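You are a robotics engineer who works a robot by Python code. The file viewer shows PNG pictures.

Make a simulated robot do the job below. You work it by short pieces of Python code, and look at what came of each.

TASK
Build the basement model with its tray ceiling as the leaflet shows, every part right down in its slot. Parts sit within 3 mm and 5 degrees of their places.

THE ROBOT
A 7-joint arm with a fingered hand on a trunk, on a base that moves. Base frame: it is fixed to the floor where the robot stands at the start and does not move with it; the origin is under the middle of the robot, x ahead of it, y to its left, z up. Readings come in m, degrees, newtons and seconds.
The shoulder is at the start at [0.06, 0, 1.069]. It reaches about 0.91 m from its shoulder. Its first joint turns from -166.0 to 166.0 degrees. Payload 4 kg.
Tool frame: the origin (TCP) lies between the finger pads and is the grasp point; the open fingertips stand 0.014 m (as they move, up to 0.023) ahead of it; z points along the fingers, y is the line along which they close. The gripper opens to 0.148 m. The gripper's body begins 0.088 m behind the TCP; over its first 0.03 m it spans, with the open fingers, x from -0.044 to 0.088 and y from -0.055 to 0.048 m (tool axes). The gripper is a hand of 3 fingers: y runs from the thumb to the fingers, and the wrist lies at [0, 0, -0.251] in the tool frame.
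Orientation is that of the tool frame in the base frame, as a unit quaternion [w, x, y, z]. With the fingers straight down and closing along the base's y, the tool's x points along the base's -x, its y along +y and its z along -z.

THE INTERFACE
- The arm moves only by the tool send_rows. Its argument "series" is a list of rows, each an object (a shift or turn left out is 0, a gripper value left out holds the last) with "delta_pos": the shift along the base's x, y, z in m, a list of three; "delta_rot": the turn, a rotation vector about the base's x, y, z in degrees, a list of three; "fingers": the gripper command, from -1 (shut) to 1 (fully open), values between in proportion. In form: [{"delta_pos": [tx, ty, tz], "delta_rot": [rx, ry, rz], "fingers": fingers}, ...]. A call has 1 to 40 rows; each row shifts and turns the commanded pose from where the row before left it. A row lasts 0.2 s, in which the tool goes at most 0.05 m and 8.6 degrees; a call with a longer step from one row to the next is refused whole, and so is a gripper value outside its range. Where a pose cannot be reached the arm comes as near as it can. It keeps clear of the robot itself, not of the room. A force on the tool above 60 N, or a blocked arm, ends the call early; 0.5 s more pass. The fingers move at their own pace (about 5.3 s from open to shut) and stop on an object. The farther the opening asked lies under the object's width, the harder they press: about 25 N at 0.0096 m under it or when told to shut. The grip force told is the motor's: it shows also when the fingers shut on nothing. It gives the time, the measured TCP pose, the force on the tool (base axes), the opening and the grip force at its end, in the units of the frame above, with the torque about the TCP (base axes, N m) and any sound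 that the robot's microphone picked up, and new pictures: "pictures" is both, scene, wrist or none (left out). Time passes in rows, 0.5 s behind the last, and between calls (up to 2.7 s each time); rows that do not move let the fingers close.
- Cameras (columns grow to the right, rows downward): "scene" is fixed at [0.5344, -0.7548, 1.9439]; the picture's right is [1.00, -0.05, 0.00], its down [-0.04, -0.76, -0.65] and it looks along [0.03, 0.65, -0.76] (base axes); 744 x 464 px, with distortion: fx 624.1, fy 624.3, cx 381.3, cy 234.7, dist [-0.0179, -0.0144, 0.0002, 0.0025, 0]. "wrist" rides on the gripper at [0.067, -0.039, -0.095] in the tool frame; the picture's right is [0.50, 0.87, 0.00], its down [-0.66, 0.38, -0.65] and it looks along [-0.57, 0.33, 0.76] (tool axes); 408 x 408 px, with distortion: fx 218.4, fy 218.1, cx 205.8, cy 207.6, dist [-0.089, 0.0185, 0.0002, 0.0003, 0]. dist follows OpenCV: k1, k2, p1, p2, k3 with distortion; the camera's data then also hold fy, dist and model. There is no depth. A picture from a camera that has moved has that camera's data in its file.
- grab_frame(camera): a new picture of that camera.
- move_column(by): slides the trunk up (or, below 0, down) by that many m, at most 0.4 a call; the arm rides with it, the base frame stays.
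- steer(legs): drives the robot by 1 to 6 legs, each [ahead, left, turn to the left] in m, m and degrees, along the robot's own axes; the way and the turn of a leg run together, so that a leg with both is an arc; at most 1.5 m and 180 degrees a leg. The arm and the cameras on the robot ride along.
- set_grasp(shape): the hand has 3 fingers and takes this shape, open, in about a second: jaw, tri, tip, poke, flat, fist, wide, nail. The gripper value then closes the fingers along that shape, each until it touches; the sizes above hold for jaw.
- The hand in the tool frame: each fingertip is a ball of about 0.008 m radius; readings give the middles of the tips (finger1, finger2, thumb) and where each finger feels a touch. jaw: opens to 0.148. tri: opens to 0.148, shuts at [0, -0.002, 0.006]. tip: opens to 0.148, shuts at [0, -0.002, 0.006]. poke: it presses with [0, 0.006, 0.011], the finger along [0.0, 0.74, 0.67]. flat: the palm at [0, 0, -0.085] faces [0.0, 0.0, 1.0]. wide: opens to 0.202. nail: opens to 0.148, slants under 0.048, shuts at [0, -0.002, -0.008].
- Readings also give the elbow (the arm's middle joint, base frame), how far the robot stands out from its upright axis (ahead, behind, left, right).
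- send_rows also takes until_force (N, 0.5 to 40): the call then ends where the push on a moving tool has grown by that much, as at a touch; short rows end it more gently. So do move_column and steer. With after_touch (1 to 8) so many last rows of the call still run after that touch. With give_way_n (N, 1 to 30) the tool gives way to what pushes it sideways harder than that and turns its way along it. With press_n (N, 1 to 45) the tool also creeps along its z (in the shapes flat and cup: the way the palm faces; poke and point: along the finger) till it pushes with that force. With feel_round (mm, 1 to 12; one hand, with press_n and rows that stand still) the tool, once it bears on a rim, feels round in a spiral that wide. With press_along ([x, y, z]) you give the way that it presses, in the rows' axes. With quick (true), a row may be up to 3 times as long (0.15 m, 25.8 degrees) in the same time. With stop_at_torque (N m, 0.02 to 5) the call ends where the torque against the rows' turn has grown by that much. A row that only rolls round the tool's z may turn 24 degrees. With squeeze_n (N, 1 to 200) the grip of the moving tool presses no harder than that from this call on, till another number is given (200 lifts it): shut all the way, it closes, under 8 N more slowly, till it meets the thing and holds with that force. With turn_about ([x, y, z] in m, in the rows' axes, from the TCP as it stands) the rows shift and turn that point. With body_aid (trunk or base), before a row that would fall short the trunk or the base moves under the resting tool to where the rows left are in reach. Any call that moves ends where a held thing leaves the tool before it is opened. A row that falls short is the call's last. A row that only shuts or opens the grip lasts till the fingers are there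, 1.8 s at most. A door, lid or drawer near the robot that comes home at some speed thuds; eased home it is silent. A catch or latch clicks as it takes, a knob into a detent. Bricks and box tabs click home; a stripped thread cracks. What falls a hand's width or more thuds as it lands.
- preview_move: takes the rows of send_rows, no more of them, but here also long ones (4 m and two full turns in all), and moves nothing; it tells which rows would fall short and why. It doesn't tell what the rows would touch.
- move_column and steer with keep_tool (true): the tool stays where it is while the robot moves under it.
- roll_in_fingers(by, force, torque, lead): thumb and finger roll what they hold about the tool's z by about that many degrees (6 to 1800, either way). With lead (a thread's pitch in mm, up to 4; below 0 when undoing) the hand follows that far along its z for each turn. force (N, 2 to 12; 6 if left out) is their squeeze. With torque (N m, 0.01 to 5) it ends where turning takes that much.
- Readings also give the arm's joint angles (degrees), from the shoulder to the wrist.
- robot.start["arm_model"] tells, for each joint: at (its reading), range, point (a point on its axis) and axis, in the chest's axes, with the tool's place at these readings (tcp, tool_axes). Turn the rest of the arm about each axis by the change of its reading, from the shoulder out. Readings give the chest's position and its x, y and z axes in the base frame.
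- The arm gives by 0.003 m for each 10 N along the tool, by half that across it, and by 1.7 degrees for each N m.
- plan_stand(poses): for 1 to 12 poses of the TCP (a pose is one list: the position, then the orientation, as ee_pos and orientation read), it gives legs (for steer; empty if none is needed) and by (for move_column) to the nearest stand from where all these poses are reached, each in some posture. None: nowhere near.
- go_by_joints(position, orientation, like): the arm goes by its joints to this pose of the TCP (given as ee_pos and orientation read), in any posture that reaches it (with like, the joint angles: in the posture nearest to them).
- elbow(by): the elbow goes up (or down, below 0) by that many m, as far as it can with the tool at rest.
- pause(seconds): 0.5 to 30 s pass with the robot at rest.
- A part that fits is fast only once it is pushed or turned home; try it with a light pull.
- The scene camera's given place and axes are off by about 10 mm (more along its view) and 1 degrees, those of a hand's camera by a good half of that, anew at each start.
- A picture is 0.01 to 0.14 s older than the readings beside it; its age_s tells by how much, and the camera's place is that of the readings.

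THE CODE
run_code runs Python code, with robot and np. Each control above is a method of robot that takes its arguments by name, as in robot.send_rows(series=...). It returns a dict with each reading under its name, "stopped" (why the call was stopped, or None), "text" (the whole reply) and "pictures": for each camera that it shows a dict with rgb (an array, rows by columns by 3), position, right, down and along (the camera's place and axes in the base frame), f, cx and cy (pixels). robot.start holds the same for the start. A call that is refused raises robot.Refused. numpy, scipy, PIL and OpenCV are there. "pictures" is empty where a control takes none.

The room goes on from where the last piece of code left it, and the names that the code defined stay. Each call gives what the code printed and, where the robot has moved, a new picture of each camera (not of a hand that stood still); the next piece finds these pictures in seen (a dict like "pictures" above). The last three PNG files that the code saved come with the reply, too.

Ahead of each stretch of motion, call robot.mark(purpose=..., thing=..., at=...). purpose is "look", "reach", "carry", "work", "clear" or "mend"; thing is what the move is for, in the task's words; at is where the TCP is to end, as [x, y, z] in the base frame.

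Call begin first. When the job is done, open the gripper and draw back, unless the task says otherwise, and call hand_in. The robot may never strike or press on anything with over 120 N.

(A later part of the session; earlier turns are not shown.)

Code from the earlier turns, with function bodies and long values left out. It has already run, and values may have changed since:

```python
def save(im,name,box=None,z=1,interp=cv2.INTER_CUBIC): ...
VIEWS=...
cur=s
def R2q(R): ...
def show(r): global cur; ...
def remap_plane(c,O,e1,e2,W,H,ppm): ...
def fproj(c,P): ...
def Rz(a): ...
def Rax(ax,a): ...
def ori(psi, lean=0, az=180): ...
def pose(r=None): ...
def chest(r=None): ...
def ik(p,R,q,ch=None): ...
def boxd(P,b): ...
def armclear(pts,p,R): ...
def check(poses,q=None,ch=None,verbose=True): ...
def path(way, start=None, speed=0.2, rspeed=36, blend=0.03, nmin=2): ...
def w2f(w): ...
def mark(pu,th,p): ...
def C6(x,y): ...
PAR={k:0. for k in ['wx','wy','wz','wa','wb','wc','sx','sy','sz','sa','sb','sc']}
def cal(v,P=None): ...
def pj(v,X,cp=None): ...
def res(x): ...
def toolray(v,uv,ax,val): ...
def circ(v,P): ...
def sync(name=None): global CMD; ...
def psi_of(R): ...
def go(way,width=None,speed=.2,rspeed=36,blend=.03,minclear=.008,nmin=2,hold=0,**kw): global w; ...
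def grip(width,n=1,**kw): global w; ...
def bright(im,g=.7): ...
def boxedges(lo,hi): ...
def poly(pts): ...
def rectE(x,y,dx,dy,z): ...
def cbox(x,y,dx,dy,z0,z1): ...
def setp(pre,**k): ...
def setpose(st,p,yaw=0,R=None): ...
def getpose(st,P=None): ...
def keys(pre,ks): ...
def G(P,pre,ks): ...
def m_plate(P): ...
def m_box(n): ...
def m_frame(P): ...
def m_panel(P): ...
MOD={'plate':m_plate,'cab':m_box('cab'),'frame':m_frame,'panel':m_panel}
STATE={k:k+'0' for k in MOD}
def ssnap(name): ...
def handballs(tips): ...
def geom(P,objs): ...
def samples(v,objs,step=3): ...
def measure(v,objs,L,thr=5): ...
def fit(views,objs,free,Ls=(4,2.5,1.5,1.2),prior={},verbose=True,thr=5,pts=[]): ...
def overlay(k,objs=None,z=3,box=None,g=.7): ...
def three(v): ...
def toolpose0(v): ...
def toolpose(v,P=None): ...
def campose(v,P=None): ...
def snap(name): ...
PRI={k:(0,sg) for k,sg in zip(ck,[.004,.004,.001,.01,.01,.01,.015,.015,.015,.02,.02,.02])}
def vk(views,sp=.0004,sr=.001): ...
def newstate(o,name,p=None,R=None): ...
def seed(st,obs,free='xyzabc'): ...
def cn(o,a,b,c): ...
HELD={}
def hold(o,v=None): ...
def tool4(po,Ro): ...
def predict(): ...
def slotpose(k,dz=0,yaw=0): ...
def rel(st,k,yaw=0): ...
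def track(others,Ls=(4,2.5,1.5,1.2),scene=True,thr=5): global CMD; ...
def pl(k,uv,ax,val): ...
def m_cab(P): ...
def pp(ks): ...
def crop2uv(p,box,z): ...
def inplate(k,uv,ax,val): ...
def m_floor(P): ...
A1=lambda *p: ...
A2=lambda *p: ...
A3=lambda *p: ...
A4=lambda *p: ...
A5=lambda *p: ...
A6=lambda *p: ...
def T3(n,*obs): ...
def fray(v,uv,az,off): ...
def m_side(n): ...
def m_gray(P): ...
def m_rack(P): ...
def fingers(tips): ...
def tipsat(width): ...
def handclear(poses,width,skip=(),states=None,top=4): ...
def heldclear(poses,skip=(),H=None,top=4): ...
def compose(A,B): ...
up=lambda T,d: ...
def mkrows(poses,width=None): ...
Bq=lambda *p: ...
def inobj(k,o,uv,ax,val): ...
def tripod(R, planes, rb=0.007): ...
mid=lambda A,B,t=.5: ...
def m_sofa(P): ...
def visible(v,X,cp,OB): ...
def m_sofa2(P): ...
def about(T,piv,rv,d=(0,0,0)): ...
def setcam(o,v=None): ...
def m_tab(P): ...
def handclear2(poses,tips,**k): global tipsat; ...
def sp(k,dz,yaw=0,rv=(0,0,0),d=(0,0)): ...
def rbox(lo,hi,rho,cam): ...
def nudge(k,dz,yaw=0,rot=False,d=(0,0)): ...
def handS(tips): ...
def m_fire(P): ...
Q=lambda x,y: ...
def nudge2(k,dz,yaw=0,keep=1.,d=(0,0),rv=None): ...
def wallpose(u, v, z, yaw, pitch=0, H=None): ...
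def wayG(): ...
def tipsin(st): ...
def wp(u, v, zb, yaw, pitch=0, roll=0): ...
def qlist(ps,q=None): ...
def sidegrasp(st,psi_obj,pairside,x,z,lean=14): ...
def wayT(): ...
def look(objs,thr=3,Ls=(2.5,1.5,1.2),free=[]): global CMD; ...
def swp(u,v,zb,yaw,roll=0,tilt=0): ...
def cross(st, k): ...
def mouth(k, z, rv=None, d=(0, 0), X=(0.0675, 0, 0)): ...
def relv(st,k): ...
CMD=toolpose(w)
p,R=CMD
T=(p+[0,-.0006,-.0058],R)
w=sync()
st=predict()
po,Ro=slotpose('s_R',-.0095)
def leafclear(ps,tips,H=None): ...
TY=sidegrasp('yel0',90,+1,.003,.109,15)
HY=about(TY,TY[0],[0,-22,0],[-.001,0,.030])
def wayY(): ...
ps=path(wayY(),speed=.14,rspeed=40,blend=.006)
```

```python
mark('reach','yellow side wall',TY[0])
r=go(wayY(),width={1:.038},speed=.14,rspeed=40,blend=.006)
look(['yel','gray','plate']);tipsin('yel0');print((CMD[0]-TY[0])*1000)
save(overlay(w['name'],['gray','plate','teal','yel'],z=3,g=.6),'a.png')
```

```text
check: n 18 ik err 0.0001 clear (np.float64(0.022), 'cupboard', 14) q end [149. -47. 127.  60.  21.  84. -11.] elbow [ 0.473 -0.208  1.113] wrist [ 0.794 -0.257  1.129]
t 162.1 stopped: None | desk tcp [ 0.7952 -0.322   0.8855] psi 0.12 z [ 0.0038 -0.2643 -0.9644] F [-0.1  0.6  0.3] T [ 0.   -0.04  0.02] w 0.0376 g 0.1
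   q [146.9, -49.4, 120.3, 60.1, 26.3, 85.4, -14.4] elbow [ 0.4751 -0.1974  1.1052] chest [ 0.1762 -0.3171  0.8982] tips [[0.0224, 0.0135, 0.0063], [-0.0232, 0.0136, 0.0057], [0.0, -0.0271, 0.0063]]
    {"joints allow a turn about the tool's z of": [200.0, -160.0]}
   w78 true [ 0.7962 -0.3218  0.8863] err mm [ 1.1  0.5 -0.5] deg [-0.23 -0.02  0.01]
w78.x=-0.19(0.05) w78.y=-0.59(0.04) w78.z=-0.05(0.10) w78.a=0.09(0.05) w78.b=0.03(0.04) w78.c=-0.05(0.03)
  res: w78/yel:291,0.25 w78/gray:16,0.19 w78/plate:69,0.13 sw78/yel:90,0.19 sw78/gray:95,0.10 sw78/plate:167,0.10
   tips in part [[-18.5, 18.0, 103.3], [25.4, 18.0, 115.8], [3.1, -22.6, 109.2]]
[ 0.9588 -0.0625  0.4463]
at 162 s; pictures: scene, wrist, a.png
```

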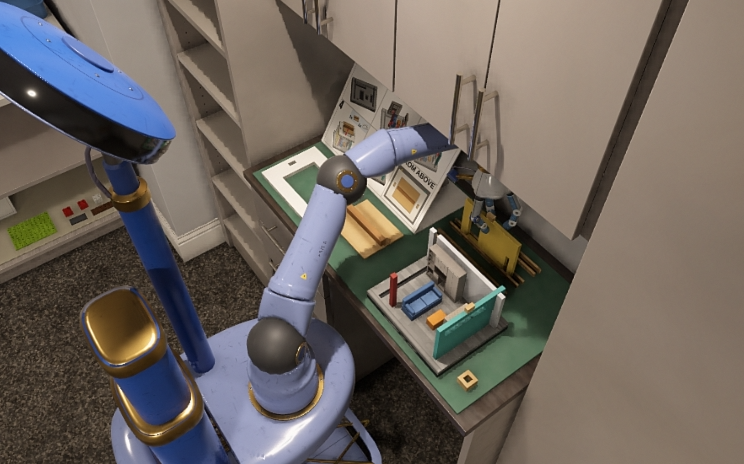

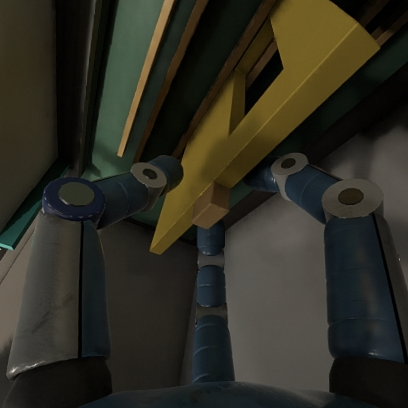

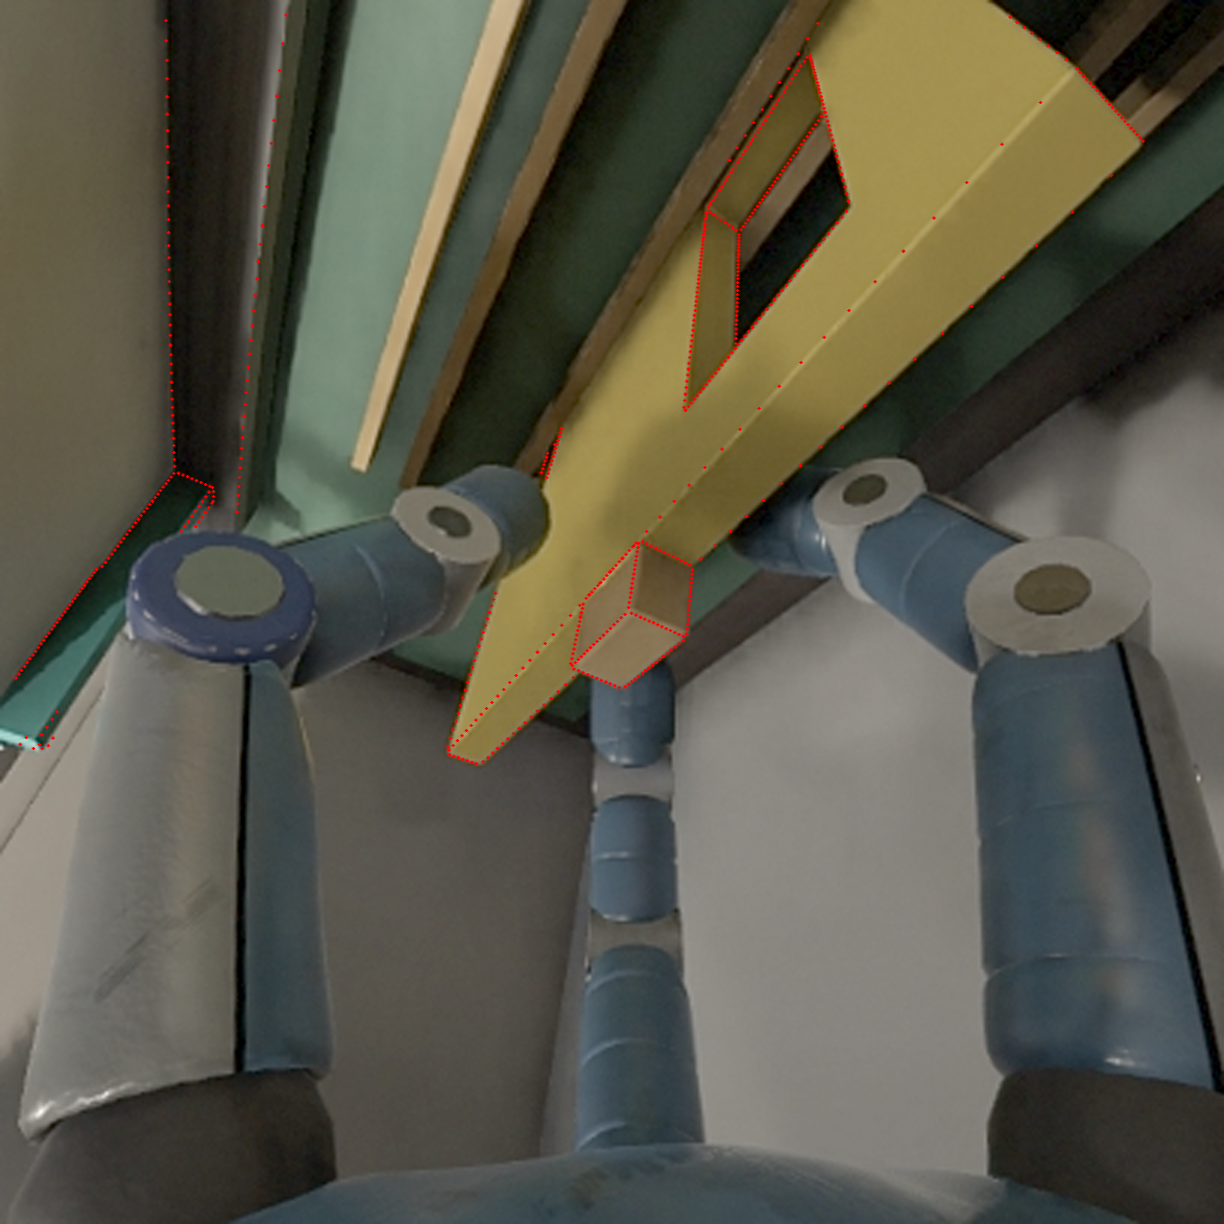

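```python
r=grip(.004,n=3,squeeze_n=6);hold('yel')
st=track(['gray','plate'],Ls=(4,2.5,1.5,1.2),thr=3);tipsin(st)
if r['grip_force']>4 and all(t is not None for t in r['touch']):
    mark('carry','yellow side wall',tool4(*slotpose('s_L',-.01))[0])
    r=go([up(CMD,.019)],speed=.04,blend=.002)
    st=track(['gray','plate'],Ls=(6,4,2.5,1.5,1.2),thr=3);tipsin(st)
    save(overlay(w['name'],['gray','yel','teal','plate'],z=3,g=.6),'a.png')
    wy=[swp(.795,-.318,.795,14,7),swp(.765,-.285,.797,45,6,1),swp(.73,-.25,.803,69,3,3),swp(.665,-.23,.808,88,1,5),swp(.60,-.23,.84,90,0,5),swp(.59,-.24,.914,90,0,4),tool4(*sp('s_L',.122,rv=(0,-1.5,0))),tool4(*sp('s_L',.115,rv=(0,-.5,0)))]
    ps=path(wy,speed=.12,blend=.012);c,e,q2=check(ps);handclear2(ps,cur['fingertips'],skip=('yel',),top=5);heldclear(ps,top=9);leafclear(ps,cur['fingertips'],HELD);qlist(ps)
```

```text
t 164.2 stopped: None | desk tcp [ 0.7953 -0.322   0.8851] psi 0.14 z [-0.0008 -0.2557 -0.9668] F [-0.3  0.4 -0.5] T [0.   0.02 0.03] w 0.0103 g 5.9
   q [147.4, -49.6, 120.6, 59.5, 26.5, 86.0, -14.5] elbow [ 0.4787 -0.1991  1.1014] chest [ 0.1763 -0.3172  0.8983] tips [[0.008, 0.008, 0.0048], [-0.008, 0.008, 0.0039], [-0.0001, -0.0142, 0.0069]]
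    {'mean force': [0.09, -0.11, 0.16], 'touch': [[0.0072, 0.0022, 0.0052], [-0.0081, 0.002, 0.0041], [-0.0001, -0.0082, 0.007]], "joints allow a turn about the tool's z of": [200.0, -160.0]}
   w79 true [ 0.7964 -0.3221  0.8861]
   in hand [ 30.7074  -4.2036 110.9422] [-0.13 14.86  0.34]
yel_w79.x=792.04(0.16) yel_w79.y=-320.57(0.30) yel_w79.z=770.66(0.28) yel_w79.a=-0.06(0.13) yel_w79.b=0.73(0.09) yel_w79.c=-89.39(0.08) w79.x=-0.27(0.14) w79.y=-0.25(0.25) w79.z=0.19(0.24) w79.a=-0.00(0.05) w79.b=0.00(0.05) w79.c=-0.00(0.04)
  res: w79/yel:294,0.34 w79/gray:16,0.11 w79/plate:79,0.13 sw79/yel:90,0.13 sw79/gray:95,0.10 sw79/plate:166,0.10
   in hand [ 31.369   -3.921  111.3138] [ 0.68 14.81 -0.64]
   tips in part [[-4.5, 10.8, 109.1], [10.7, 10.6, 114.0], [3.6, -11.5, 108.9]]
check: n 4 ik err 0.0000 clear (np.float64(0.034), 'cupboard', 3) q end [148. -49. 120.  57.  26.  89. -14.] elbow [ 0.478 -0.203  1.106] wrist [ 0.796 -0.258  1.148]
t 165.4 stopped: None | desk tcp [ 0.7961 -0.3221  0.9067] psi 0.14 z [-0.0008 -0.2557 -0.9668] F [-0.2 -0.5 -0.7] T [-0.01  0.02 -0.05] w 0.0095 g 5.7
   q [148.5, -49.2, 120.2, 55.8, 26.5, 89.4, -14.3] elbow [ 0.4795 -0.2034  1.1042] chest [ 0.1763 -0.3172  0.8983] tips [[0.0074, 0.0068, 0.0057], [-0.0085, 0.0069, 0.005], [-0.0001, -0.0142, 0.0069]]
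    {'touch': [[0.0077, 0.0015, 0.0049], [-0.0086, 0.001, 0.005], [0.0001, -0.0089, 0.0065]], "joints allow a turn about the tool's z of": [200.0, -160.0]}
   w80 true [ 0.7968 -0.3215  0.9068] err mm [0.6 0.8 1.5] deg [ 0.02 -0.05  0.04]
yel_w80.x=799.62(0.15) yel_w80.y=-319.94(0.30) yel_w80.z=790.87(0.25) yel_w80.a=-0.14(0.13) yel_w80.b=-3.24(0.08) yel_w80.c=-88.80(0.08) w80.x=-0.25(0.15) w80.y=0.07(0.25) w80.z=-0.03(0.23) w80.a=0.03(0.05) w80.b=-0.01(0.05) w80.c=-0.03(0.04)
  res: w80/yel:283,0.24 w80/gray:30,0.14 w80/plate:79,0.14 sw80/yel:105,0.16 sw80/gray:95,0.11 sw80/plate:167,0.09
   in hand [ 31.1024   3.1551 111.655 ] [ 0.24 14.65  3.4 ]
   tips in part [[-3.7, 9.9, 108.1], [11.5, 10.0, 112.8], [3.4, -11.1, 110.1]]
check: n 23 ik err 0.0000 clear (np.float64(0.011), 'cupboard', 7) q end [106.  20. 133. 102. -25.  80. -61.] elbow [ 0.238 -0.412  1.223] wrist [ 0.526 -0.268  1.267]
   hand clear mm [('gray', (15.1, 12, 70)), ('cupboard', (49.1, 21)), ('cab', (49.4, 12, 66)), ('back', (77.5, 0)), ('handleR', (88.4, 21))]
   held clear mm [('gray', (6.1, 22)), ('rack', (9.3, 0)), ('plate', (14.7, 10)), ('cab', (20.1, 22)), ('post', (21.3, 22)), ('panel', (50.6, 9)), ('back', (87.7, 6)), ('sofa', (88.5, 22)), ('teal', (128.0, 0))]
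   leaflet clear mm [48.6 32.7]
0 [ 0.795 -0.322  0.907] [147. -48. 120.  59.  26.  87. -17.] el [ 0.47 -0.2   1.11] reach 0.611 0.032 cupboard e0.0000
1 [ 0.789 -0.322  0.909] [144. -44. 120.  66.  25.  81. -23.] el [ 0.45 -0.19  1.13] reach 0.594 0.028 cupboard e0.0000
2 [ 0.783 -0.32   0.911] [141. -40. 120.  72.  23.  76. -29.] el [ 0.43 -0.19  1.14] reach 0.577 0.021 cupboard e0.0000
3 [ 0.777 -0.313  0.911] [138. -37. 121.  75.  22.  73. -35.] el [ 0.42 -0.19  1.15] reach 0.567 0.017 cupboard e0.0000
4 [ 0.771 -0.306  0.912] [137. -35. 121.  79.  20.  70. -41.] el [ 0.41 -0.2   1.16] reach 0.556 0.014 cupboard e0.0000
5 [ 0.766 -0.299  0.912] [135. -32. 122.  82.  19.  67. -46.] el [ 0.4  -0.2   1.17] reach 0.547 0.012 cupboard e0.0000
6 [ 0.759 -0.292  0.913] [133. -29. 123.  85.  17.  65. -52.] el [ 0.38 -0.2   1.18] reach 0.537 0.011 cupboard e0.0000
7 [ 0.75  -0.281  0.914] [131. -27. 124.  88.  15.  63. -56.] el [ 0.37 -0.21  1.19] reach 0.527 0.011 cupboard e0.0000
8 [ 0.74  -0.269  0.916] [128. -24. 124.  91.  13.  61. -60.] el [ 0.35 -0.21  1.2 ] reach 0.517 0.011 cupboard e0.0000
9 [ 0.731 -0.257  0.918] [126. -21. 125.  93.  10.  59. -64.] el [ 0.34 -0.22  1.21] reach 0.507 0.012 cupboard e0.0000
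10 [ 0.715 -0.248  0.92 ] [122. -17. 125.  97.   6.  57. -67.] el [ 0.32 -0.23  1.22] reach 0.492 0.015 cupboard e0.0000
11 [ 0.693 -0.24   0.921] [116. -11. 124. 102.   1.  55. -68.] el [ 0.3  -0.26  1.23] reach 0.471 0.023 cupboard e0.0000
12 [ 0.671 -0.233  0.923] [111.  -4. 124. 107.  -6.  53. -66.] el [ 0.28 -0.29  1.23] reach 0.450 0.025 cupboard e0.0000
13 [ 0.649 -0.228  0.928] [107.   3. 126. 111. -14.  54. -62.] el [ 0.27 -0.32  1.24] reach 0.435 0.031 cupboard e0.0000
14 [ 0.628 -0.228  0.938] [105.   9. 129. 113. -21.  57. -56.] el [ 0.26 -0.35  1.23] reach 0.425 0.038 cupboard e0.0000
15 [ 0.607 -0.227  0.948] [106.  14. 134. 115. -25.  61. -51.] el [ 0.25 -0.38  1.23] reach 0.418 0.051 cupboard e0.0000
16 [ 0.592 -0.228  0.962] [106.  17. 137. 115. -27.  65. -49.] el [ 0.24 -0.4   1.23] reach 0.418 0.060 cupboard e0.0000
17 [ 0.589 -0.231  0.985] [106.  18. 138. 111. -27.  70. -50.] el [ 0.24 -0.4   1.23] reach 0.432 0.059 cupboard e0.0000
18 [ 0.586 -0.234  1.008] [106.  19. 139. 108. -27.  74. -51.] el [ 0.24 -0.4   1.23] reach 0.449 0.053 cupboard e0.0000
19 [ 0.585 -0.24   1.027] [106.  19. 139. 104. -26.  78. -53.] el [ 0.24 -0.41  1.23] reach 0.463 0.045 cupboard e0.0000
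20 [ 0.587 -0.261  1.031] [106.  20. 137. 103. -26.  79. -56.] el [ 0.24 -0.41  1.22] reach 0.468 0.038 cupboard e0.0000
21 [ 0.59  -0.28   1.031] [106.  21. 134. 102. -26.  80. -60.] el [ 0.24 -0.42  1.22] reach 0.471 0.032 cupboard e0.0000
22 [ 0.591 -0.283  1.026] [106.  20. 133. 102. -25.  80. -61.] el [ 0.24 -0.41  1.22] reach 0.471 0.029 cupboard e0.0000
at 165 s; pictures: scene, wrist, a.png
```

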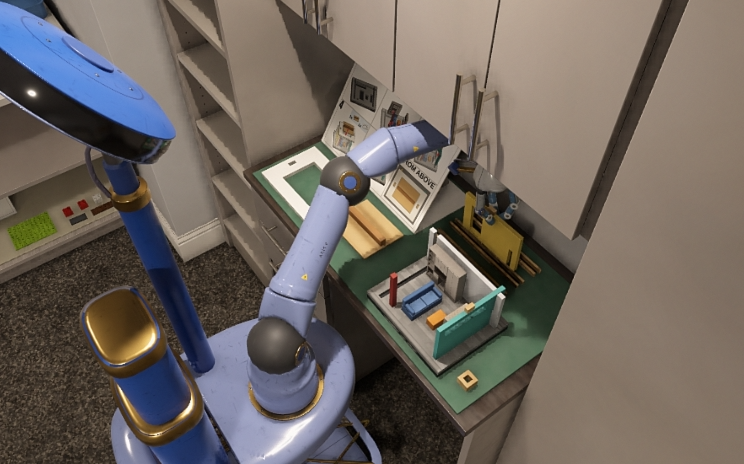

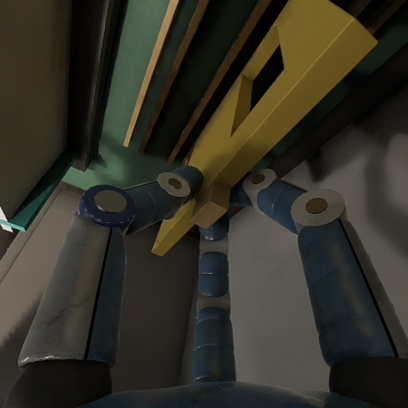

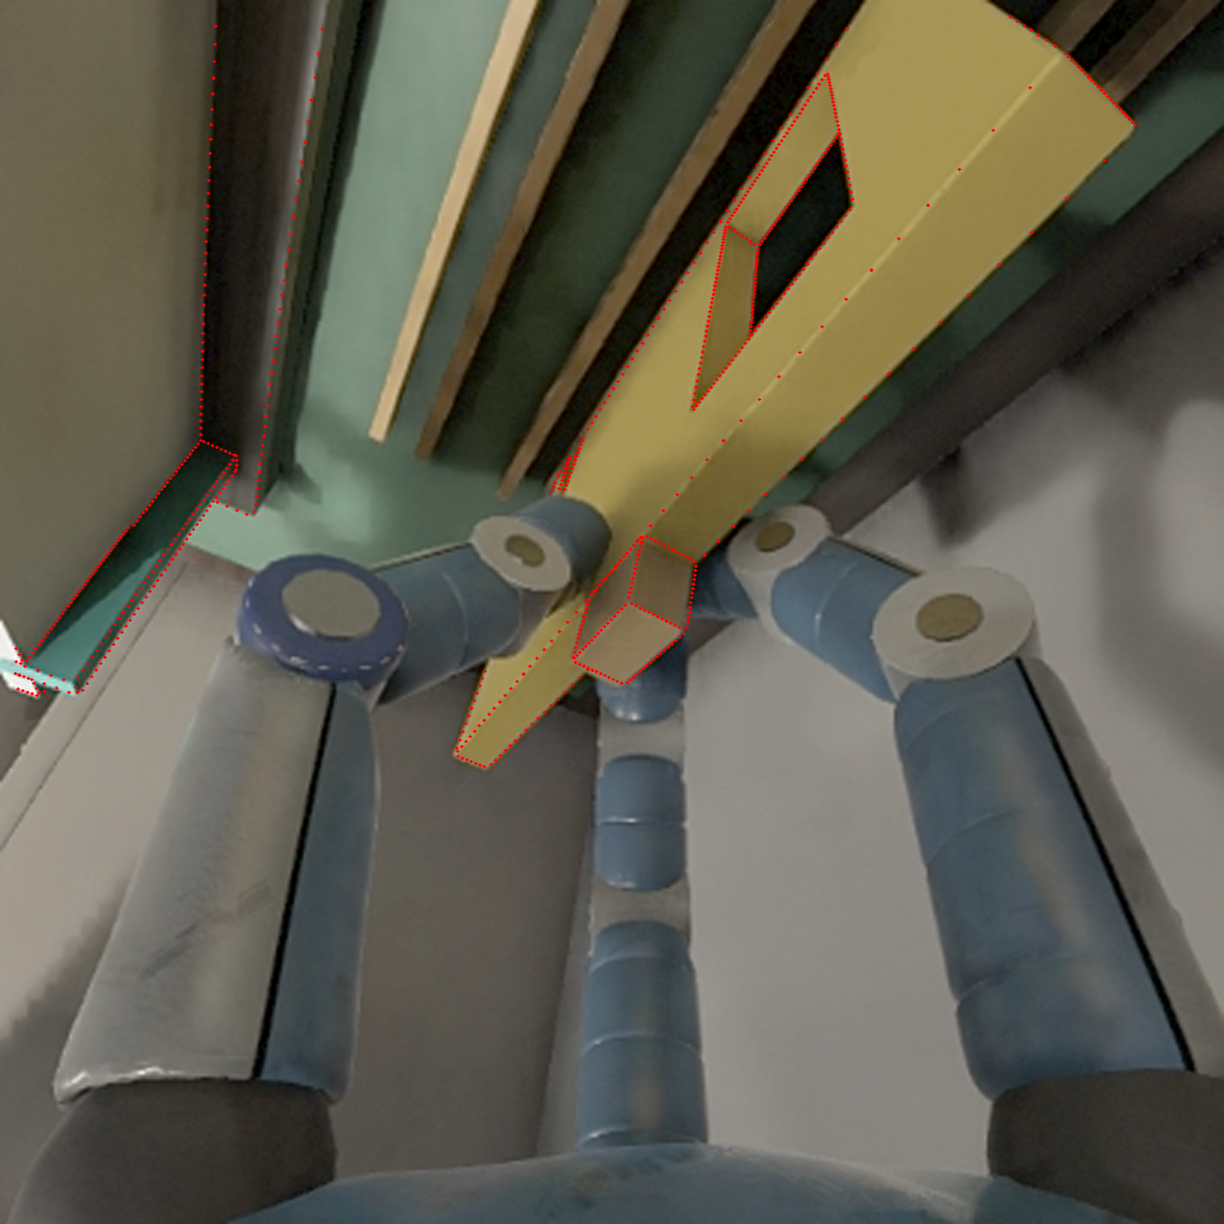

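```python
wy[:3]=[swp(.797,-.318,.794,14,8),swp(.77,-.282,.796,45,9,2),swp(.733,-.248,.803,69,5,4)]
ps=path(wy,speed=.12,blend=.012);heldclear(ps[:-4],top=5);handclear2(ps,cur['fingertips'],skip=('yel',),top=2);leafclear(ps,cur['fingertips'],HELD)
r=go(wy,speed=.12,blend=.012)
st=track(['gray','plate','teal'],Ls=(6,4,2.5,1.5,1.2),thr=3);rel(st,'s_L');tipsin(st);cross(st,'s_L')
save(overlay(w['name'],['gray','plate','teal','yel'],z=3,g=.7),'a.png')
save(overlay('s'+w['name'],['gray','plate','teal','yel'],z=5,box=(340,170,540,380)),'b.png')
```

```text
held clear mm [('rack', (9.1, 0)), ('plate', (16.2, 11)), ('gray', (22.8, 11)), ('panel', (47.9, 9)), ('cab', (55.2, 18))]
   hand clear mm [('gray', (14.8, 12, 70)), ('cab', (49.1, 12, 66))]
   leaflet clear mm [48.6 29.5]
check: n 23 ik err 0.0000 clear (np.float64(0.014), 'cupboard', 8) q end [106.  20. 133. 102. -25.  80. -61.] elbow [ 0.238 -0.412  1.223] wrist [ 0.526 -0.268  1.267]
t 170.3 stopped: None | desk tcp [ 0.5891 -0.283   1.0254] psi 89.17 z [ 0.2583 -0.0568 -0.9644] F [ 0.3  0.4 -1. ] T [-0.02  0.04  0.  ] w 0.0095 g 6.4
   q [96.5, 24.5, 128.5, 102.5, -30.0, 82.4, -55.3] elbow [ 0.2523 -0.4406  1.2138] chest [ 0.1752 -0.3171  0.8992] tips [[0.0074, 0.0068, 0.0057], [-0.0088, 0.007, 0.0042], [-0.0001, -0.0142, 0.0069]]
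    {'touch': [[0.0078, 0.0012, 0.0051], [-0.0093, 0.0009, 0.0051], [0.0003, -0.0092, 0.0062]], "joints allow a turn about the tool's z of": [240.0, -140.0]}
   w81 true [ 0.5893 -0.2829  1.0253] err mm [-2.  -0.3 -0.3] deg [ 0.22  0.15 -0.11]
yel_w81.x=587.27(0.24) yel_w81.y=-284.26(0.14) yel_w81.z=909.90(0.19) yel_w81.a=1.54(0.07) yel_w81.b=-0.10(0.12) yel_w81.c=0.74(0.07) w81.x=-0.44(0.18) w81.y=-0.41(0.16) w81.z=-0.49(0.16) w81.a=-0.02(0.04) w81.b=-0.04(0.05) w81.c=0.01(0.04)
  res: w81/yel:267,0.25 w81/gray:138,0.14 w81/plate:134,0.31 w81/teal:69,0.20 sw81/yel:146,0.17 sw81/gray:85,0.12 sw81/plate:160,0.13 sw81/teal:115,0.17
   in hand [ 31.3835   5.2128 110.4793] [ 0.3  14.94  4.79]
   yel_w81 vs slot: mm [ -3.25   1.77 115.15] deg [ 1.54 -0.1   0.32]
   tips in part [[-3.7, 10.4, 106.9], [11.6, 10.6, 112.5], [3.3, -10.7, 109.4]]
    slot mouth   du -3.24 dv 2.17 z over plate 115.29
    slot top     du -3.35 dv 0.56 z over plate 175.27
    front corner du -3.23 dv 1.31 z over plate 114.97
    back corner  du -3.24 dv 2.28 z over plate 115.33
at 170 s; pictures: scene, wrist, a.png, b.png
```

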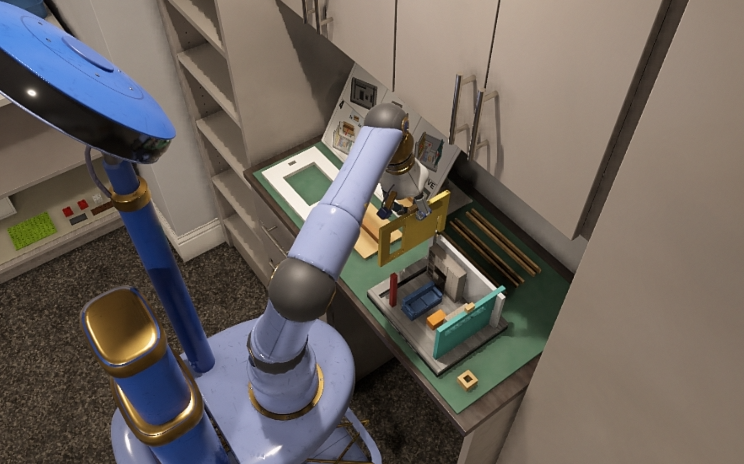

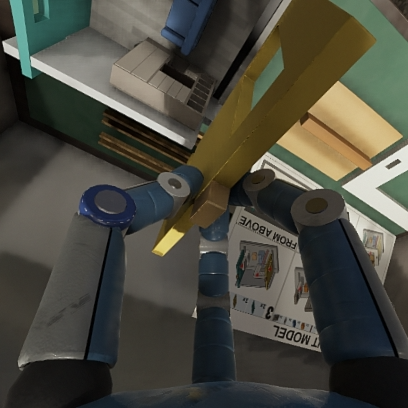

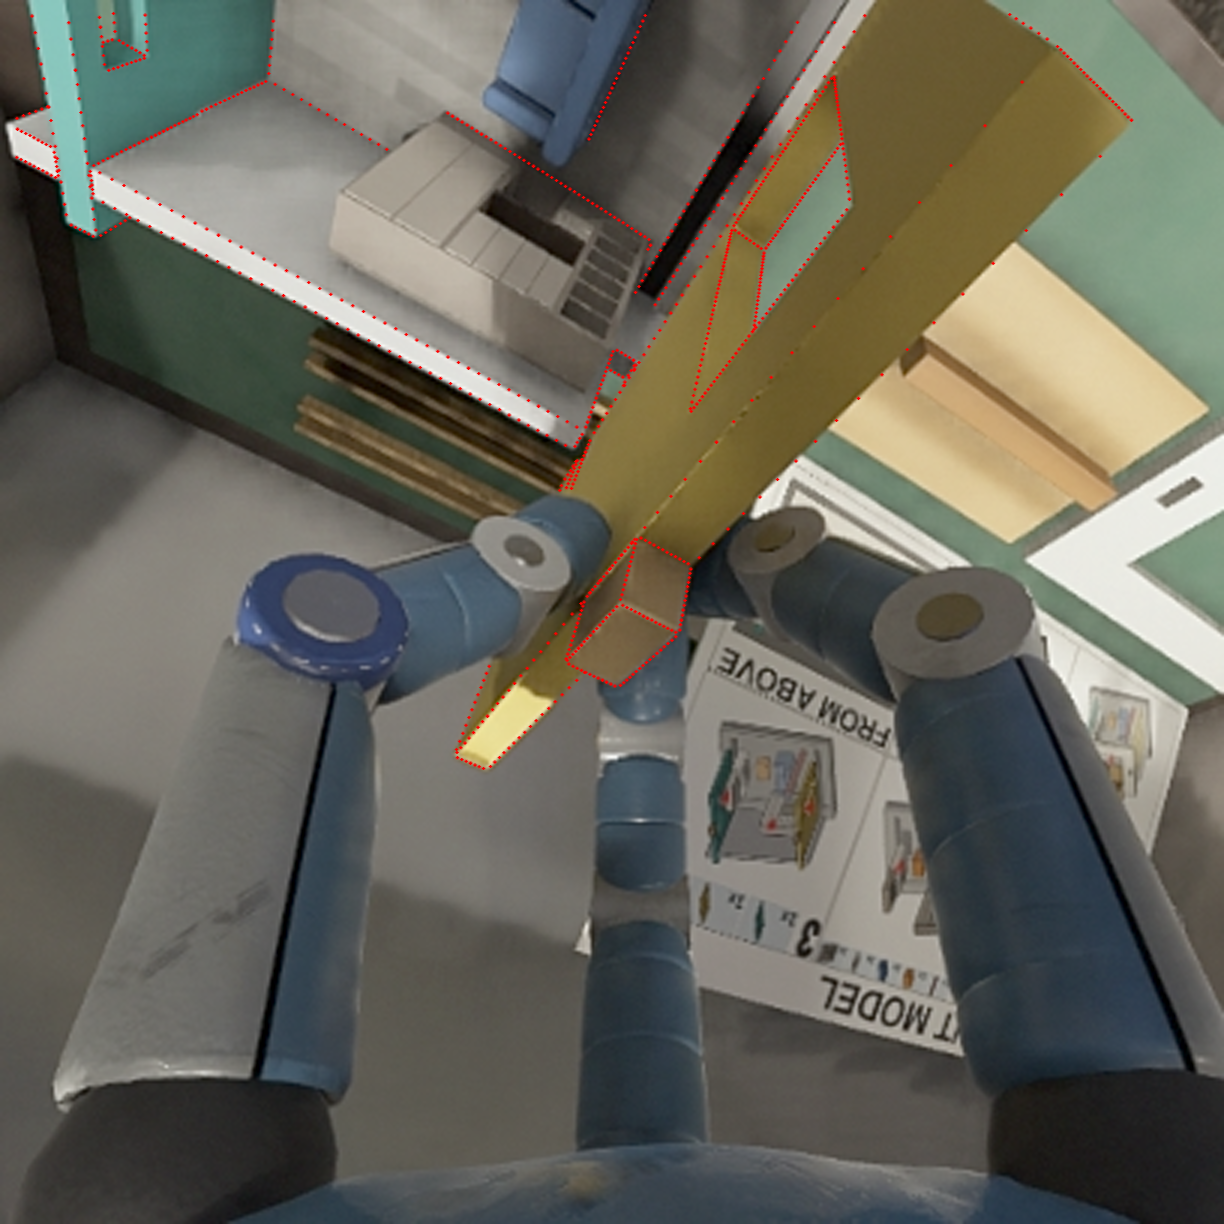

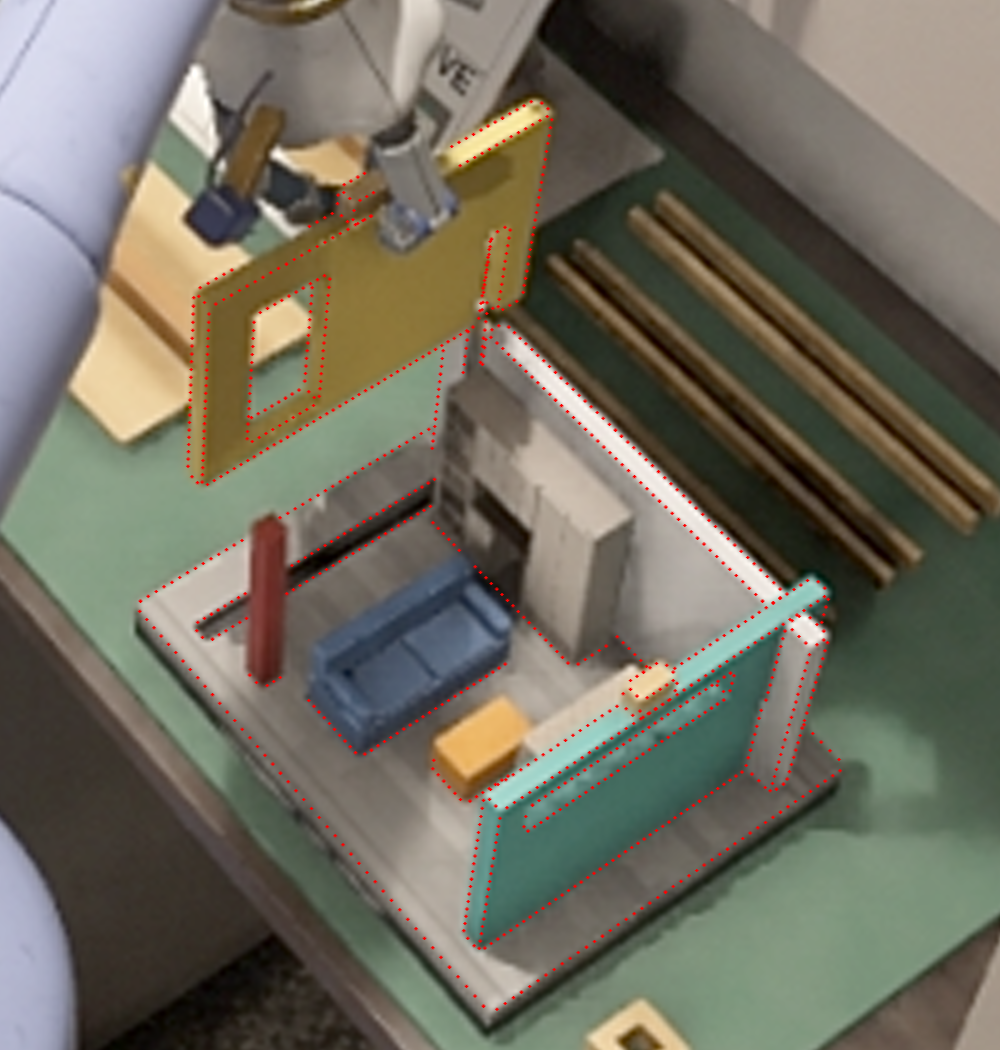

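```python
vs=['w78','w79','w80','w81'];newstate('plate','plate1');newstate('gray','grayG');newstate('teal','tealG')
for k in vs+['s'+v for v in vs]: VIEWS[k]['st'].update(plate='plate1',gray='grayG',teal='tealG')
print(getpose('plate0')[0],np.degrees(PAR['plate0.c']))
fit(vs+['s'+v for v in vs],['gray','plate','teal'],keys('plate1','xyc')+keys('grayG','xyzbc')+keys('tealG','xyzc')+vk(vs),Ls=(2,1.5,1.2),prior=PRI,thr=3);rel('grayG','s_back');rel('tealG','s_R')
p,R=slotpose('s_back',0);po,Ro=getpose('grayG')
for X in ([0,-.095,.12],[0,-.095,.06],[0,.095,.12],[0,.095,.06]): print(X,((po+Ro@X-p)@R*1000).round(2))
st=track(['plate','gray','teal'],Ls=(2.5,1.5,1.2),thr=3);cross(st,'s_L')
```

```text
[ 0.5887 -0.3811  0.7947] 0.42468889354937905
plate1.x=588.72(0.09) plate1.y=-381.12(0.08) plate1.c=0.37(0.05) grayG.x=658.85(0.33) grayG.y=-380.05(0.13) grayG.z=785.50(0.19) grayG.b=-0.06(0.18) grayG.c=0.55(0.06) tealG.x=591.45(0.11) tealG.y=-475.56(0.09) tealG.z=785.31(0.16) tealG.c=0.49(0.07) w78.x=-0.08(0.17) w78.y=-0.17(0.36) w78.z=0.21(0.27) w78.a=0.00(0.05) w78.b=0.03(0.05) w78.c=0.03(0.05) w79.x=-0.22(0.17) w79.y=-0.06(0.35) w79.z=0.19(0.27) w79.a=-0.00(0.05) w79.b=0.02(0.05) w79.c=0.01(0.04) w80.x=-0.24(0.17) w80.y=0.02(0.35) w80.z=-0.01(0.26) w80.a=-0.00(0.05) w80.b=0.00(0.05) w80.c=-0.02(0.05) w81.x=-0.27(0.22) w81.y=-0.45(0.21) w81.z=-0.23(0.23) w81.a=-0.02(0.05) w81.b=-0.03(0.05) w81.c=0.03(0.05)
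  res: w78/gray:16,0.07 w78/plate:69,0.10 w78/teal:22,0.07 w79/gray:16,0.02 w79/plate:79,0.12 w79/teal:70,0.07 w80/gray:28,0.05 w80/plate:78,0.13 w80/teal:68,0.07 w81/gray:138,0.09 w81/plate:130,0.25 w81/teal:66,0.16 sw78/gray:95,0.12 sw78/plate:168,0.10 sw78/teal:115,0.10 sw79/gray:96,0.13 sw79/plate:167,0.10 sw79/teal:114,0.11 sw80/gray:96,0.12 sw80/plate:168,0.09 sw80/teal:115,0.10 sw81/gray:85,0.12 sw81/plate:160,0.11 sw81/teal:115,0.12
   grayG vs slot: mm [ 0.13  0.61 -9.25] deg [-0.04 -0.06  0.19]
   tealG vs slot: mm [-0.38  0.54 -9.44] deg [0.   0.   0.12]
[0, -0.095, 0.12] [  0.32 -94.31 110.82]
[0, -0.095, 0.06] [  0.38 -94.35  50.82]
[0, 0.095, 0.12] [ -0.3   95.69 110.69]
[0, 0.095, 0.06] [-0.23 95.65 50.69]
yel_w81.x=587.34(0.24) yel_w81.y=-284.28(0.13) yel_w81.z=910.16(0.19) yel_w81.a=1.53(0.07) yel_w81.b=-0.08(0.12) yel_w81.c=0.76(0.07) w81.x=-0.34(0.17) w81.y=-0.40(0.16) w81.z=-0.21(0.15) w81.a=-0.03(0.04) w81.b=-0.04(0.05) w81.c=0.03(0.04)
  res: w81/yel:267,0.25 w81/plate:131,0.26 w81/gray:138,0.09 w81/teal:66,0.15 sw81/yel:145,0.15 sw81/plate:160,0.12 sw81/gray:85,0.12 sw81/teal:115,0.11
   in hand [ 31.426    5.2075 110.4936] [ 0.3  14.95  4.79]
    slot mouth   du -3.26 dv 2.31 z over plate 115.53
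    slot top     du -3.35 dv 0.71 z over plate 175.51
    front corner du -3.25 dv 1.25 z over plate 115.26
    back corner  du -3.26 dv 2.45 z over plate 115.57
at 170 s; pictures: none, as the robot has not moved
```

```python
DL=(-.0003,.0006)
r=go([mouth('s_L',.113,(0,-.2,0),DL)],speed=.02,rspeed=6,blend=.0005)
st=track(['plate','gray','teal'],Ls=(4,2.5,1.5,1.2),thr=3);rel(st,'s_L');cross(st,'s_L')
```

```text
check: n 3 ik err 0.0000 clear (np.float64(0.03), 'cupboard', 2) q end [ 96.  23. 128. 103. -30.  82. -55.] elbow [ 0.252 -0.43   1.218] wrist [ 0.526 -0.261  1.264]
t 171.2 stopped: None | desk tcp [ 0.591  -0.2816  1.0223] psi 88.72 z [ 0.2636 -0.0859 -0.9608] F [0.6 0.1 0.1] T [ 0.02 -0.    0.02] w 0.0095 g 5.8
   q [96.3, 23.1, 128.2, 102.8, -30.8, 81.9, -54.7] elbow [ 0.2486 -0.4306  1.2148] chest [ 0.1751 -0.317   0.8992] tips [[0.0074, 0.0068, 0.0057], [-0.0088, 0.007, 0.0042], [-0.0001, -0.0142, 0.0069]]
    {'touch': [[0.008, 0.0009, 0.0057], [-0.0093, 0.0007, 0.0056], [0.0006, -0.0097, 0.0066]], "joints allow a turn about the tool's z of": [240.0, -140.0]}
   w82 true [ 0.5919 -0.2813  1.0221] err mm [ 0.1  0.2 -0.4] deg [-0.12 -0.25 -0.07]
yel_w82.x=590.99(0.22) yel_w82.y=-285.74(0.13) yel_w82.z=906.95(0.18) yel_w82.a=-0.00(0.07) yel_w82.b=-0.48(0.11) yel_w82.c=0.39(0.07) w82.x=-0.00(0.17) w82.y=-0.36(0.16) w82.z=-0.23(0.15) w82.a=-0.01(0.04) w82.b=-0.05(0.05) w82.c=0.02(0.04)
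  res: w82/yel:270,0.25 w82/plate:142,0.22 w82/gray:138,0.11 w82/teal:65,0.17 sw82/yel:139,0.16 sw82/plate:163,0.11 sw82/gray:86,0.12 sw82/teal:115,0.12
   in hand [ 31.4552   5.4177 110.4499] [ 0.34 14.97  4.92]
   yel_w82 vs slot: mm [  0.38   0.36 112.21] deg [-0.   -0.48  0.02]
    slot mouth   du 0.38 dv 0.38 z over plate 112.77
    slot top     du -0.12 dv 0.39 z over plate 172.77
    front corner du 0.39 dv 0.32 z over plate 111.48
    back corner  du 0.38 dv 0.39 z over plate 112.93
at 171 s; pictures: scene, wrist
```

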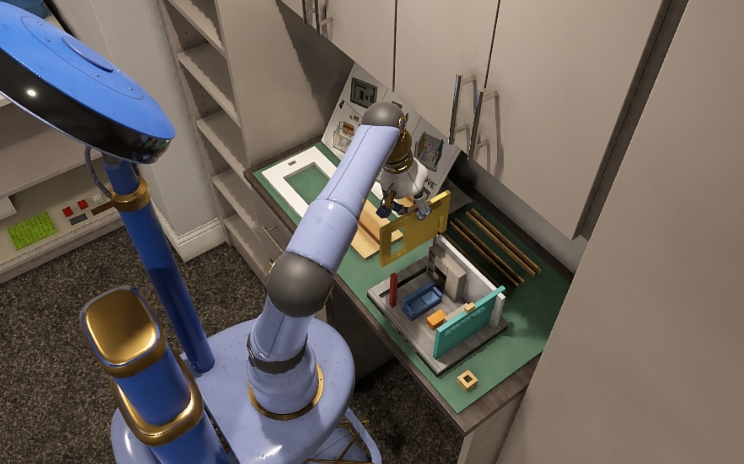

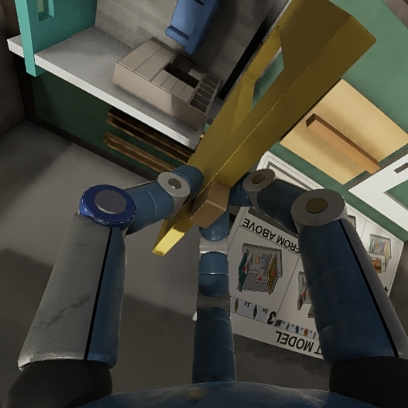

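```python
def trk(k,others=('plate','gray','teal')):
    st=track(list(others),Ls=(4,2.5,1.5,1.2),thr=3);rel(st,k);cross(st,k);return st
r=go([mouth('s_L',.1115,None,DL),mouth('s_L',.106,None,DL)],speed=.012,blend=.0003)
st=trk('s_L');d,a=relv(st,'s_L')
if d[2]<107 and abs(a[1])<.9:
    r=go([mouth('s_L',.054,None,DL)],speed=.025,blend=.0003,until_force=4);st=trk('s_L')
```

```text
check: n 5 ik err 0.0000 clear (np.float64(0.031), 'cupboard', 0) q end [ 97.  23. 128. 104. -31.  81. -54.] elbow [ 0.251 -0.432  1.217] wrist [ 0.525 -0.26   1.256]
t 172.5 stopped: None | desk tcp [ 0.592  -0.2813  1.0153] psi 88.72 z [ 0.2655 -0.0864 -0.9602] F [ 0.4 -0.1 -0.8] T [ 0.02  0.01 -0.01] w 0.0095 g 5.7
   q [96.3, 23.3, 128.1, 104.0, -31.0, 81.0, -54.1] elbow [ 0.2509 -0.4315  1.218 ] chest [ 0.1751 -0.3172  0.8992] tips [[0.0074, 0.0068, 0.0057], [-0.0088, 0.007, 0.0042], [-0.0001, -0.0142, 0.0069]]
    {'touch': [[0.008, 0.002, 0.0057], [-0.0096, 0.0012, 0.0045], [-0.0002, -0.0085, 0.005]], "joints allow a turn about the tool's z of": [240.0, -140.0]}
   w83 true [ 0.5917 -0.2814  1.0157] err mm [0.5 0.  0.6] deg [ 0.03 -0.   -0.09]
yel_w83.x=591.23(0.23) yel_w83.y=-285.04(0.13) yel_w83.z=901.02(0.17) yel_w83.a=0.06(0.07) yel_w83.b=-0.69(0.11) yel_w83.c=0.28(0.07) w83.x=0.01(0.17) w83.y=0.30(0.15) w83.z=0.21(0.15) w83.a=0.03(0.04) w83.b=-0.05(0.05) w83.c=0.04(0.04)
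  res: w83/yel:265,0.22 w83/plate:143,0.22 w83/gray:133,0.10 w83/teal:66,0.17 sw83/yel:137,0.12 sw83/plate:163,0.11 sw83/gray:84,0.13 sw83/teal:114,0.11
   in hand [ 31.144    5.4547 110.5323] [ 0.27 14.81  4.93]
   yel_w83 vs slot: mm [  0.62   1.06 106.28] deg [ 0.06 -0.69 -0.09]
    slot mouth   du 0.62 dv 0.94 z over plate 107.09
    slot top     du -0.10 dv 0.88 z over plate 167.08
    front corner du 0.63 dv 1.20 z over plate 105.23
    back corner  du 0.62 dv 0.91 z over plate 107.33
check: n 13 ik err 0.0000 clear (np.float64(0.034), 'cupboard', 0) q end [ 97.  24. 126. 113. -33.  72. -51.] elbow [ 0.251 -0.437  1.216] wrist [ 0.524 -0.26   1.204]
t 175.5 stopped: None | desk tcp [ 0.5912 -0.2814  0.9615] psi 88.72 z [ 0.2655 -0.0864 -0.9602] F [-0.7 -0.3 -1.2] T [ 0.03  0.04 -0.01] w 0.0095 g 6.1
   q [96.9, 23.9, 126.2, 113.4, -32.7, 72.2, -51.3] elbow [ 0.2529 -0.4362  1.2145] chest [ 0.1751 -0.3172  0.8993] tips [[0.0074, 0.0068, 0.0057], [-0.0088, 0.007, 0.0042], [-0.0001, -0.0142, 0.0069]]
    {'touch': [[0.0077, 0.0015, 0.0054], [-0.0086, 0.0006, 0.005], [-0.0003, -0.0085, 0.0063]], "joints allow a turn about the tool's z of": [230.0, -150.0]}
   w84 true [ 0.5911 -0.2816  0.9622] err mm [ 0.3 -0.2 -0.6] deg [-0.03  0.01  0.01]
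yel_w84.x=590.51(0.26) yel_w84.y=-285.44(0.12) yel_w84.z=847.41(0.19) yel_w84.a=0.04(0.07) yel_w84.b=-0.71(0.12) yel_w84.c=0.28(0.07) w84.x=-0.15(0.19) w84.y=0.17(0.14) w84.z=0.12(0.16) w84.a=0.00(0.05) w84.b=-0.02(0.05) w84.c=0.01(0.04)
  res: w84/yel:269,0.18 w84/plate:116,0.08 w84/gray:85,0.15 w84/teal:11,0.25 sw84/yel:118,0.18 sw84/plate:149,0.14 sw84/gray:78,0.12 sw84/teal:115,0.12
   in hand [ 31.0986   5.4731 110.5453] [ 0.25 14.79  4.95]
   yel_w84 vs slot: mm [-0.1   0.66 52.67] deg [ 0.05 -0.71 -0.09]
    slot mouth   du -0.10 dv 0.56 z over plate 53.51
    slot top     du -0.85 dv 0.51 z over plate 113.51
    front corner du -0.09 dv 0.79 z over plate 51.58
    back corner  du -0.10 dv 0.53 z over plate 53.76
at 176 s; pictures: scene, wrist
```

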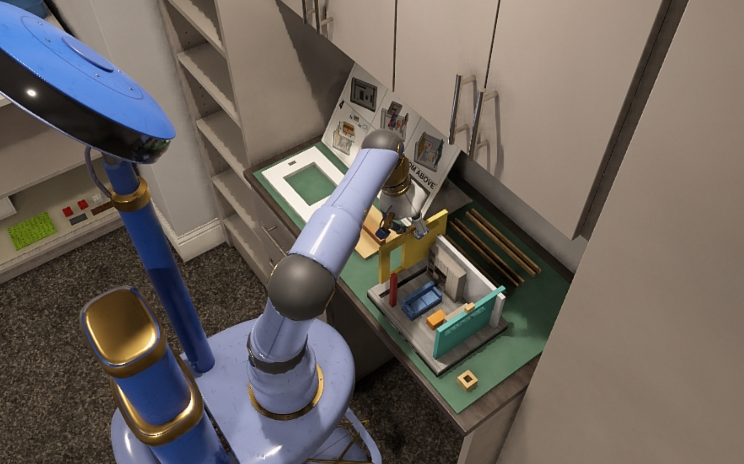

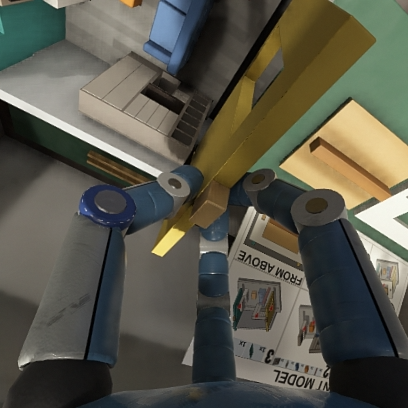

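```python
r=go([mouth('s_L',.046,None,(-.0002,.0006))],speed=.015,blend=.0003)
st=trk('s_L');d,a=relv(st,'s_L')
if d[2]<47 and abs(a[1])<1.1:
    r=go([mouth('s_L',.035,(0,-.2,0),(0,.0005)),mouth('s_L',.003,(0,0,0),(.0002,.0003))],speed=.025,blend=.0003,until_force=4);st=trk('s_L')
```

```text
check: n 5 ik err 0.0000 clear (np.float64(0.043), 'cupboard', 0) q end [ 97.  24. 126. 115. -33.  71. -51.] elbow [ 0.251 -0.436  1.216] wrist [ 0.524 -0.26   1.195]
t 176.8 stopped: None | desk tcp [ 0.5913 -0.2824  0.9545] psi 88.72 z [ 0.2636 -0.0859 -0.9608] F [ 0.1  0.4 -1.1] T [-0.03  0.03  0.  ] w 0.0089 g 5.5
   q [96.6, 23.8, 125.5, 114.5, -33.0, 71.0, -50.9] elbow [ 0.252  -0.4373  1.2141] chest [ 0.1751 -0.3172  0.8993] tips [[0.0071, 0.008, 0.0045], [-0.0082, 0.0065, 0.0033], [-0.0001, -0.0142, 0.0069]]
    {'touch': [[0.0071, 0.0015, 0.005], [-0.0085, 0.0015, 0.0042], [0.0004, -0.008, 0.0077]], "joints allow a turn about the tool's z of": [230.0, -150.0]}
   w85 true [ 0.5913 -0.2814  0.9548] err mm [ 0.5 -0.   0. ] deg [ 0.02  0.11 -0.04]
yel_w85.x=590.87(0.28) yel_w85.y=-282.92(0.13) yel_w85.z=839.99(0.19) yel_w85.a=1.11(0.07) yel_w85.b=-0.62(0.13) yel_w85.c=-0.70(0.08) w85.x=0.00(0.19) w85.y=0.02(0.14) w85.z=0.07(0.16) w85.a=-0.02(0.05) w85.b=-0.02(0.05) w85.c=0.02(0.04)
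  res: w85/yel:254,0.20 w85/plate:117,0.11 w85/gray:77,0.14 w85/teal:12,0.23 sw85/yel:112,0.17 sw85/plate:147,0.13 sw85/gray:78,0.12 sw85/teal:114,0.12
   in hand [ 30.9754   7.9532 110.3646] [-1.   14.8   6.05]
   yel_w85 vs slot: mm [ 0.26  3.18 45.24] deg [ 1.12 -0.61 -1.07]
    slot mouth   du 0.27 dv 1.91 z over plate 45.95
    slot top     du -0.39 dv 0.75 z over plate 105.94
    front corner du 0.30 dv 4.82 z over plate 44.32
    back corner  du 0.26 dv 1.54 z over plate 46.16
check: n 10 ik err 0.0001 clear (np.float64(0.045), 'cupboard', 0) q end [ 95.  22. 121. 120. -34.  64. -51.] elbow [ 0.257 -0.426  1.219] wrist [ 0.528 -0.257  1.154]
t 179.2 stopped: None | desk tcp [ 0.5928 -0.2819  0.9115] psi 89.83 z [ 0.2564 -0.0973 -0.9617] F [-0.2  0.  -1.2] T [ 0.01 -0.02  0.01] w 0.0089 g 6.2
   q [95.3, 21.5, 121.0, 120.1, -33.5, 63.7, -51.4] elbow [ 0.2591 -0.4249  1.2169] chest [ 0.1751 -0.3171  0.8989] tips [[0.0063, 0.0065, 0.0039], [-0.0082, 0.0065, 0.0033], [-0.0001, -0.0142, 0.0069]]
    {'touch': [[0.0069, 0.0015, 0.0048], [-0.0082, 0.0024, 0.0047], [-0.0005, -0.0079, 0.0065]], "joints allow a turn about the tool's z of": [230.0, -150.0]}
   w86 true [ 0.5927 -0.2812  0.9126] err mm [ 0.3  0.9 -0. ] deg [0.19 0.04 0.09]
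yel_w86.x=590.32(0.34) yel_w86.y=-285.14(0.11) yel_w86.z=797.20(0.18) yel_w86.a=0.20(0.07) yel_w86.b=0.28(0.16) yel_w86.c=0.58(0.08) w86.x=-0.16(0.18) w86.y=-0.50(0.11) w86.z=-0.45(0.14) w86.a=0.01(0.05) w86.b=0.02(0.05) w86.c=0.04(0.04)
  res: w86/yel:264,0.19 w86/plate:118,0.08 w86/gray:43,0.15 w86/teal:11,0.18 sw86/yel:97,0.21 sw86/plate:132,0.15 sw86/gray:84,0.12 sw86/teal:114,0.11
   in hand [ 31.4848   7.8338 110.3114] [-0.92 15.02  6.05]
   yel_w86 vs slot: mm [-0.28  0.96  2.45] deg [0.2  0.28 0.21]
    slot mouth   du -0.28 dv 1.21 z over plate 2.12
    slot top     du 0.01 dv 1.00 z over plate 62.12
    front corner du -0.28 dv 0.63 z over plate 2.87
    back corner  du -0.28 dv 1.29 z over plate 2.03
at 179 s; pictures: scene, wrist
```

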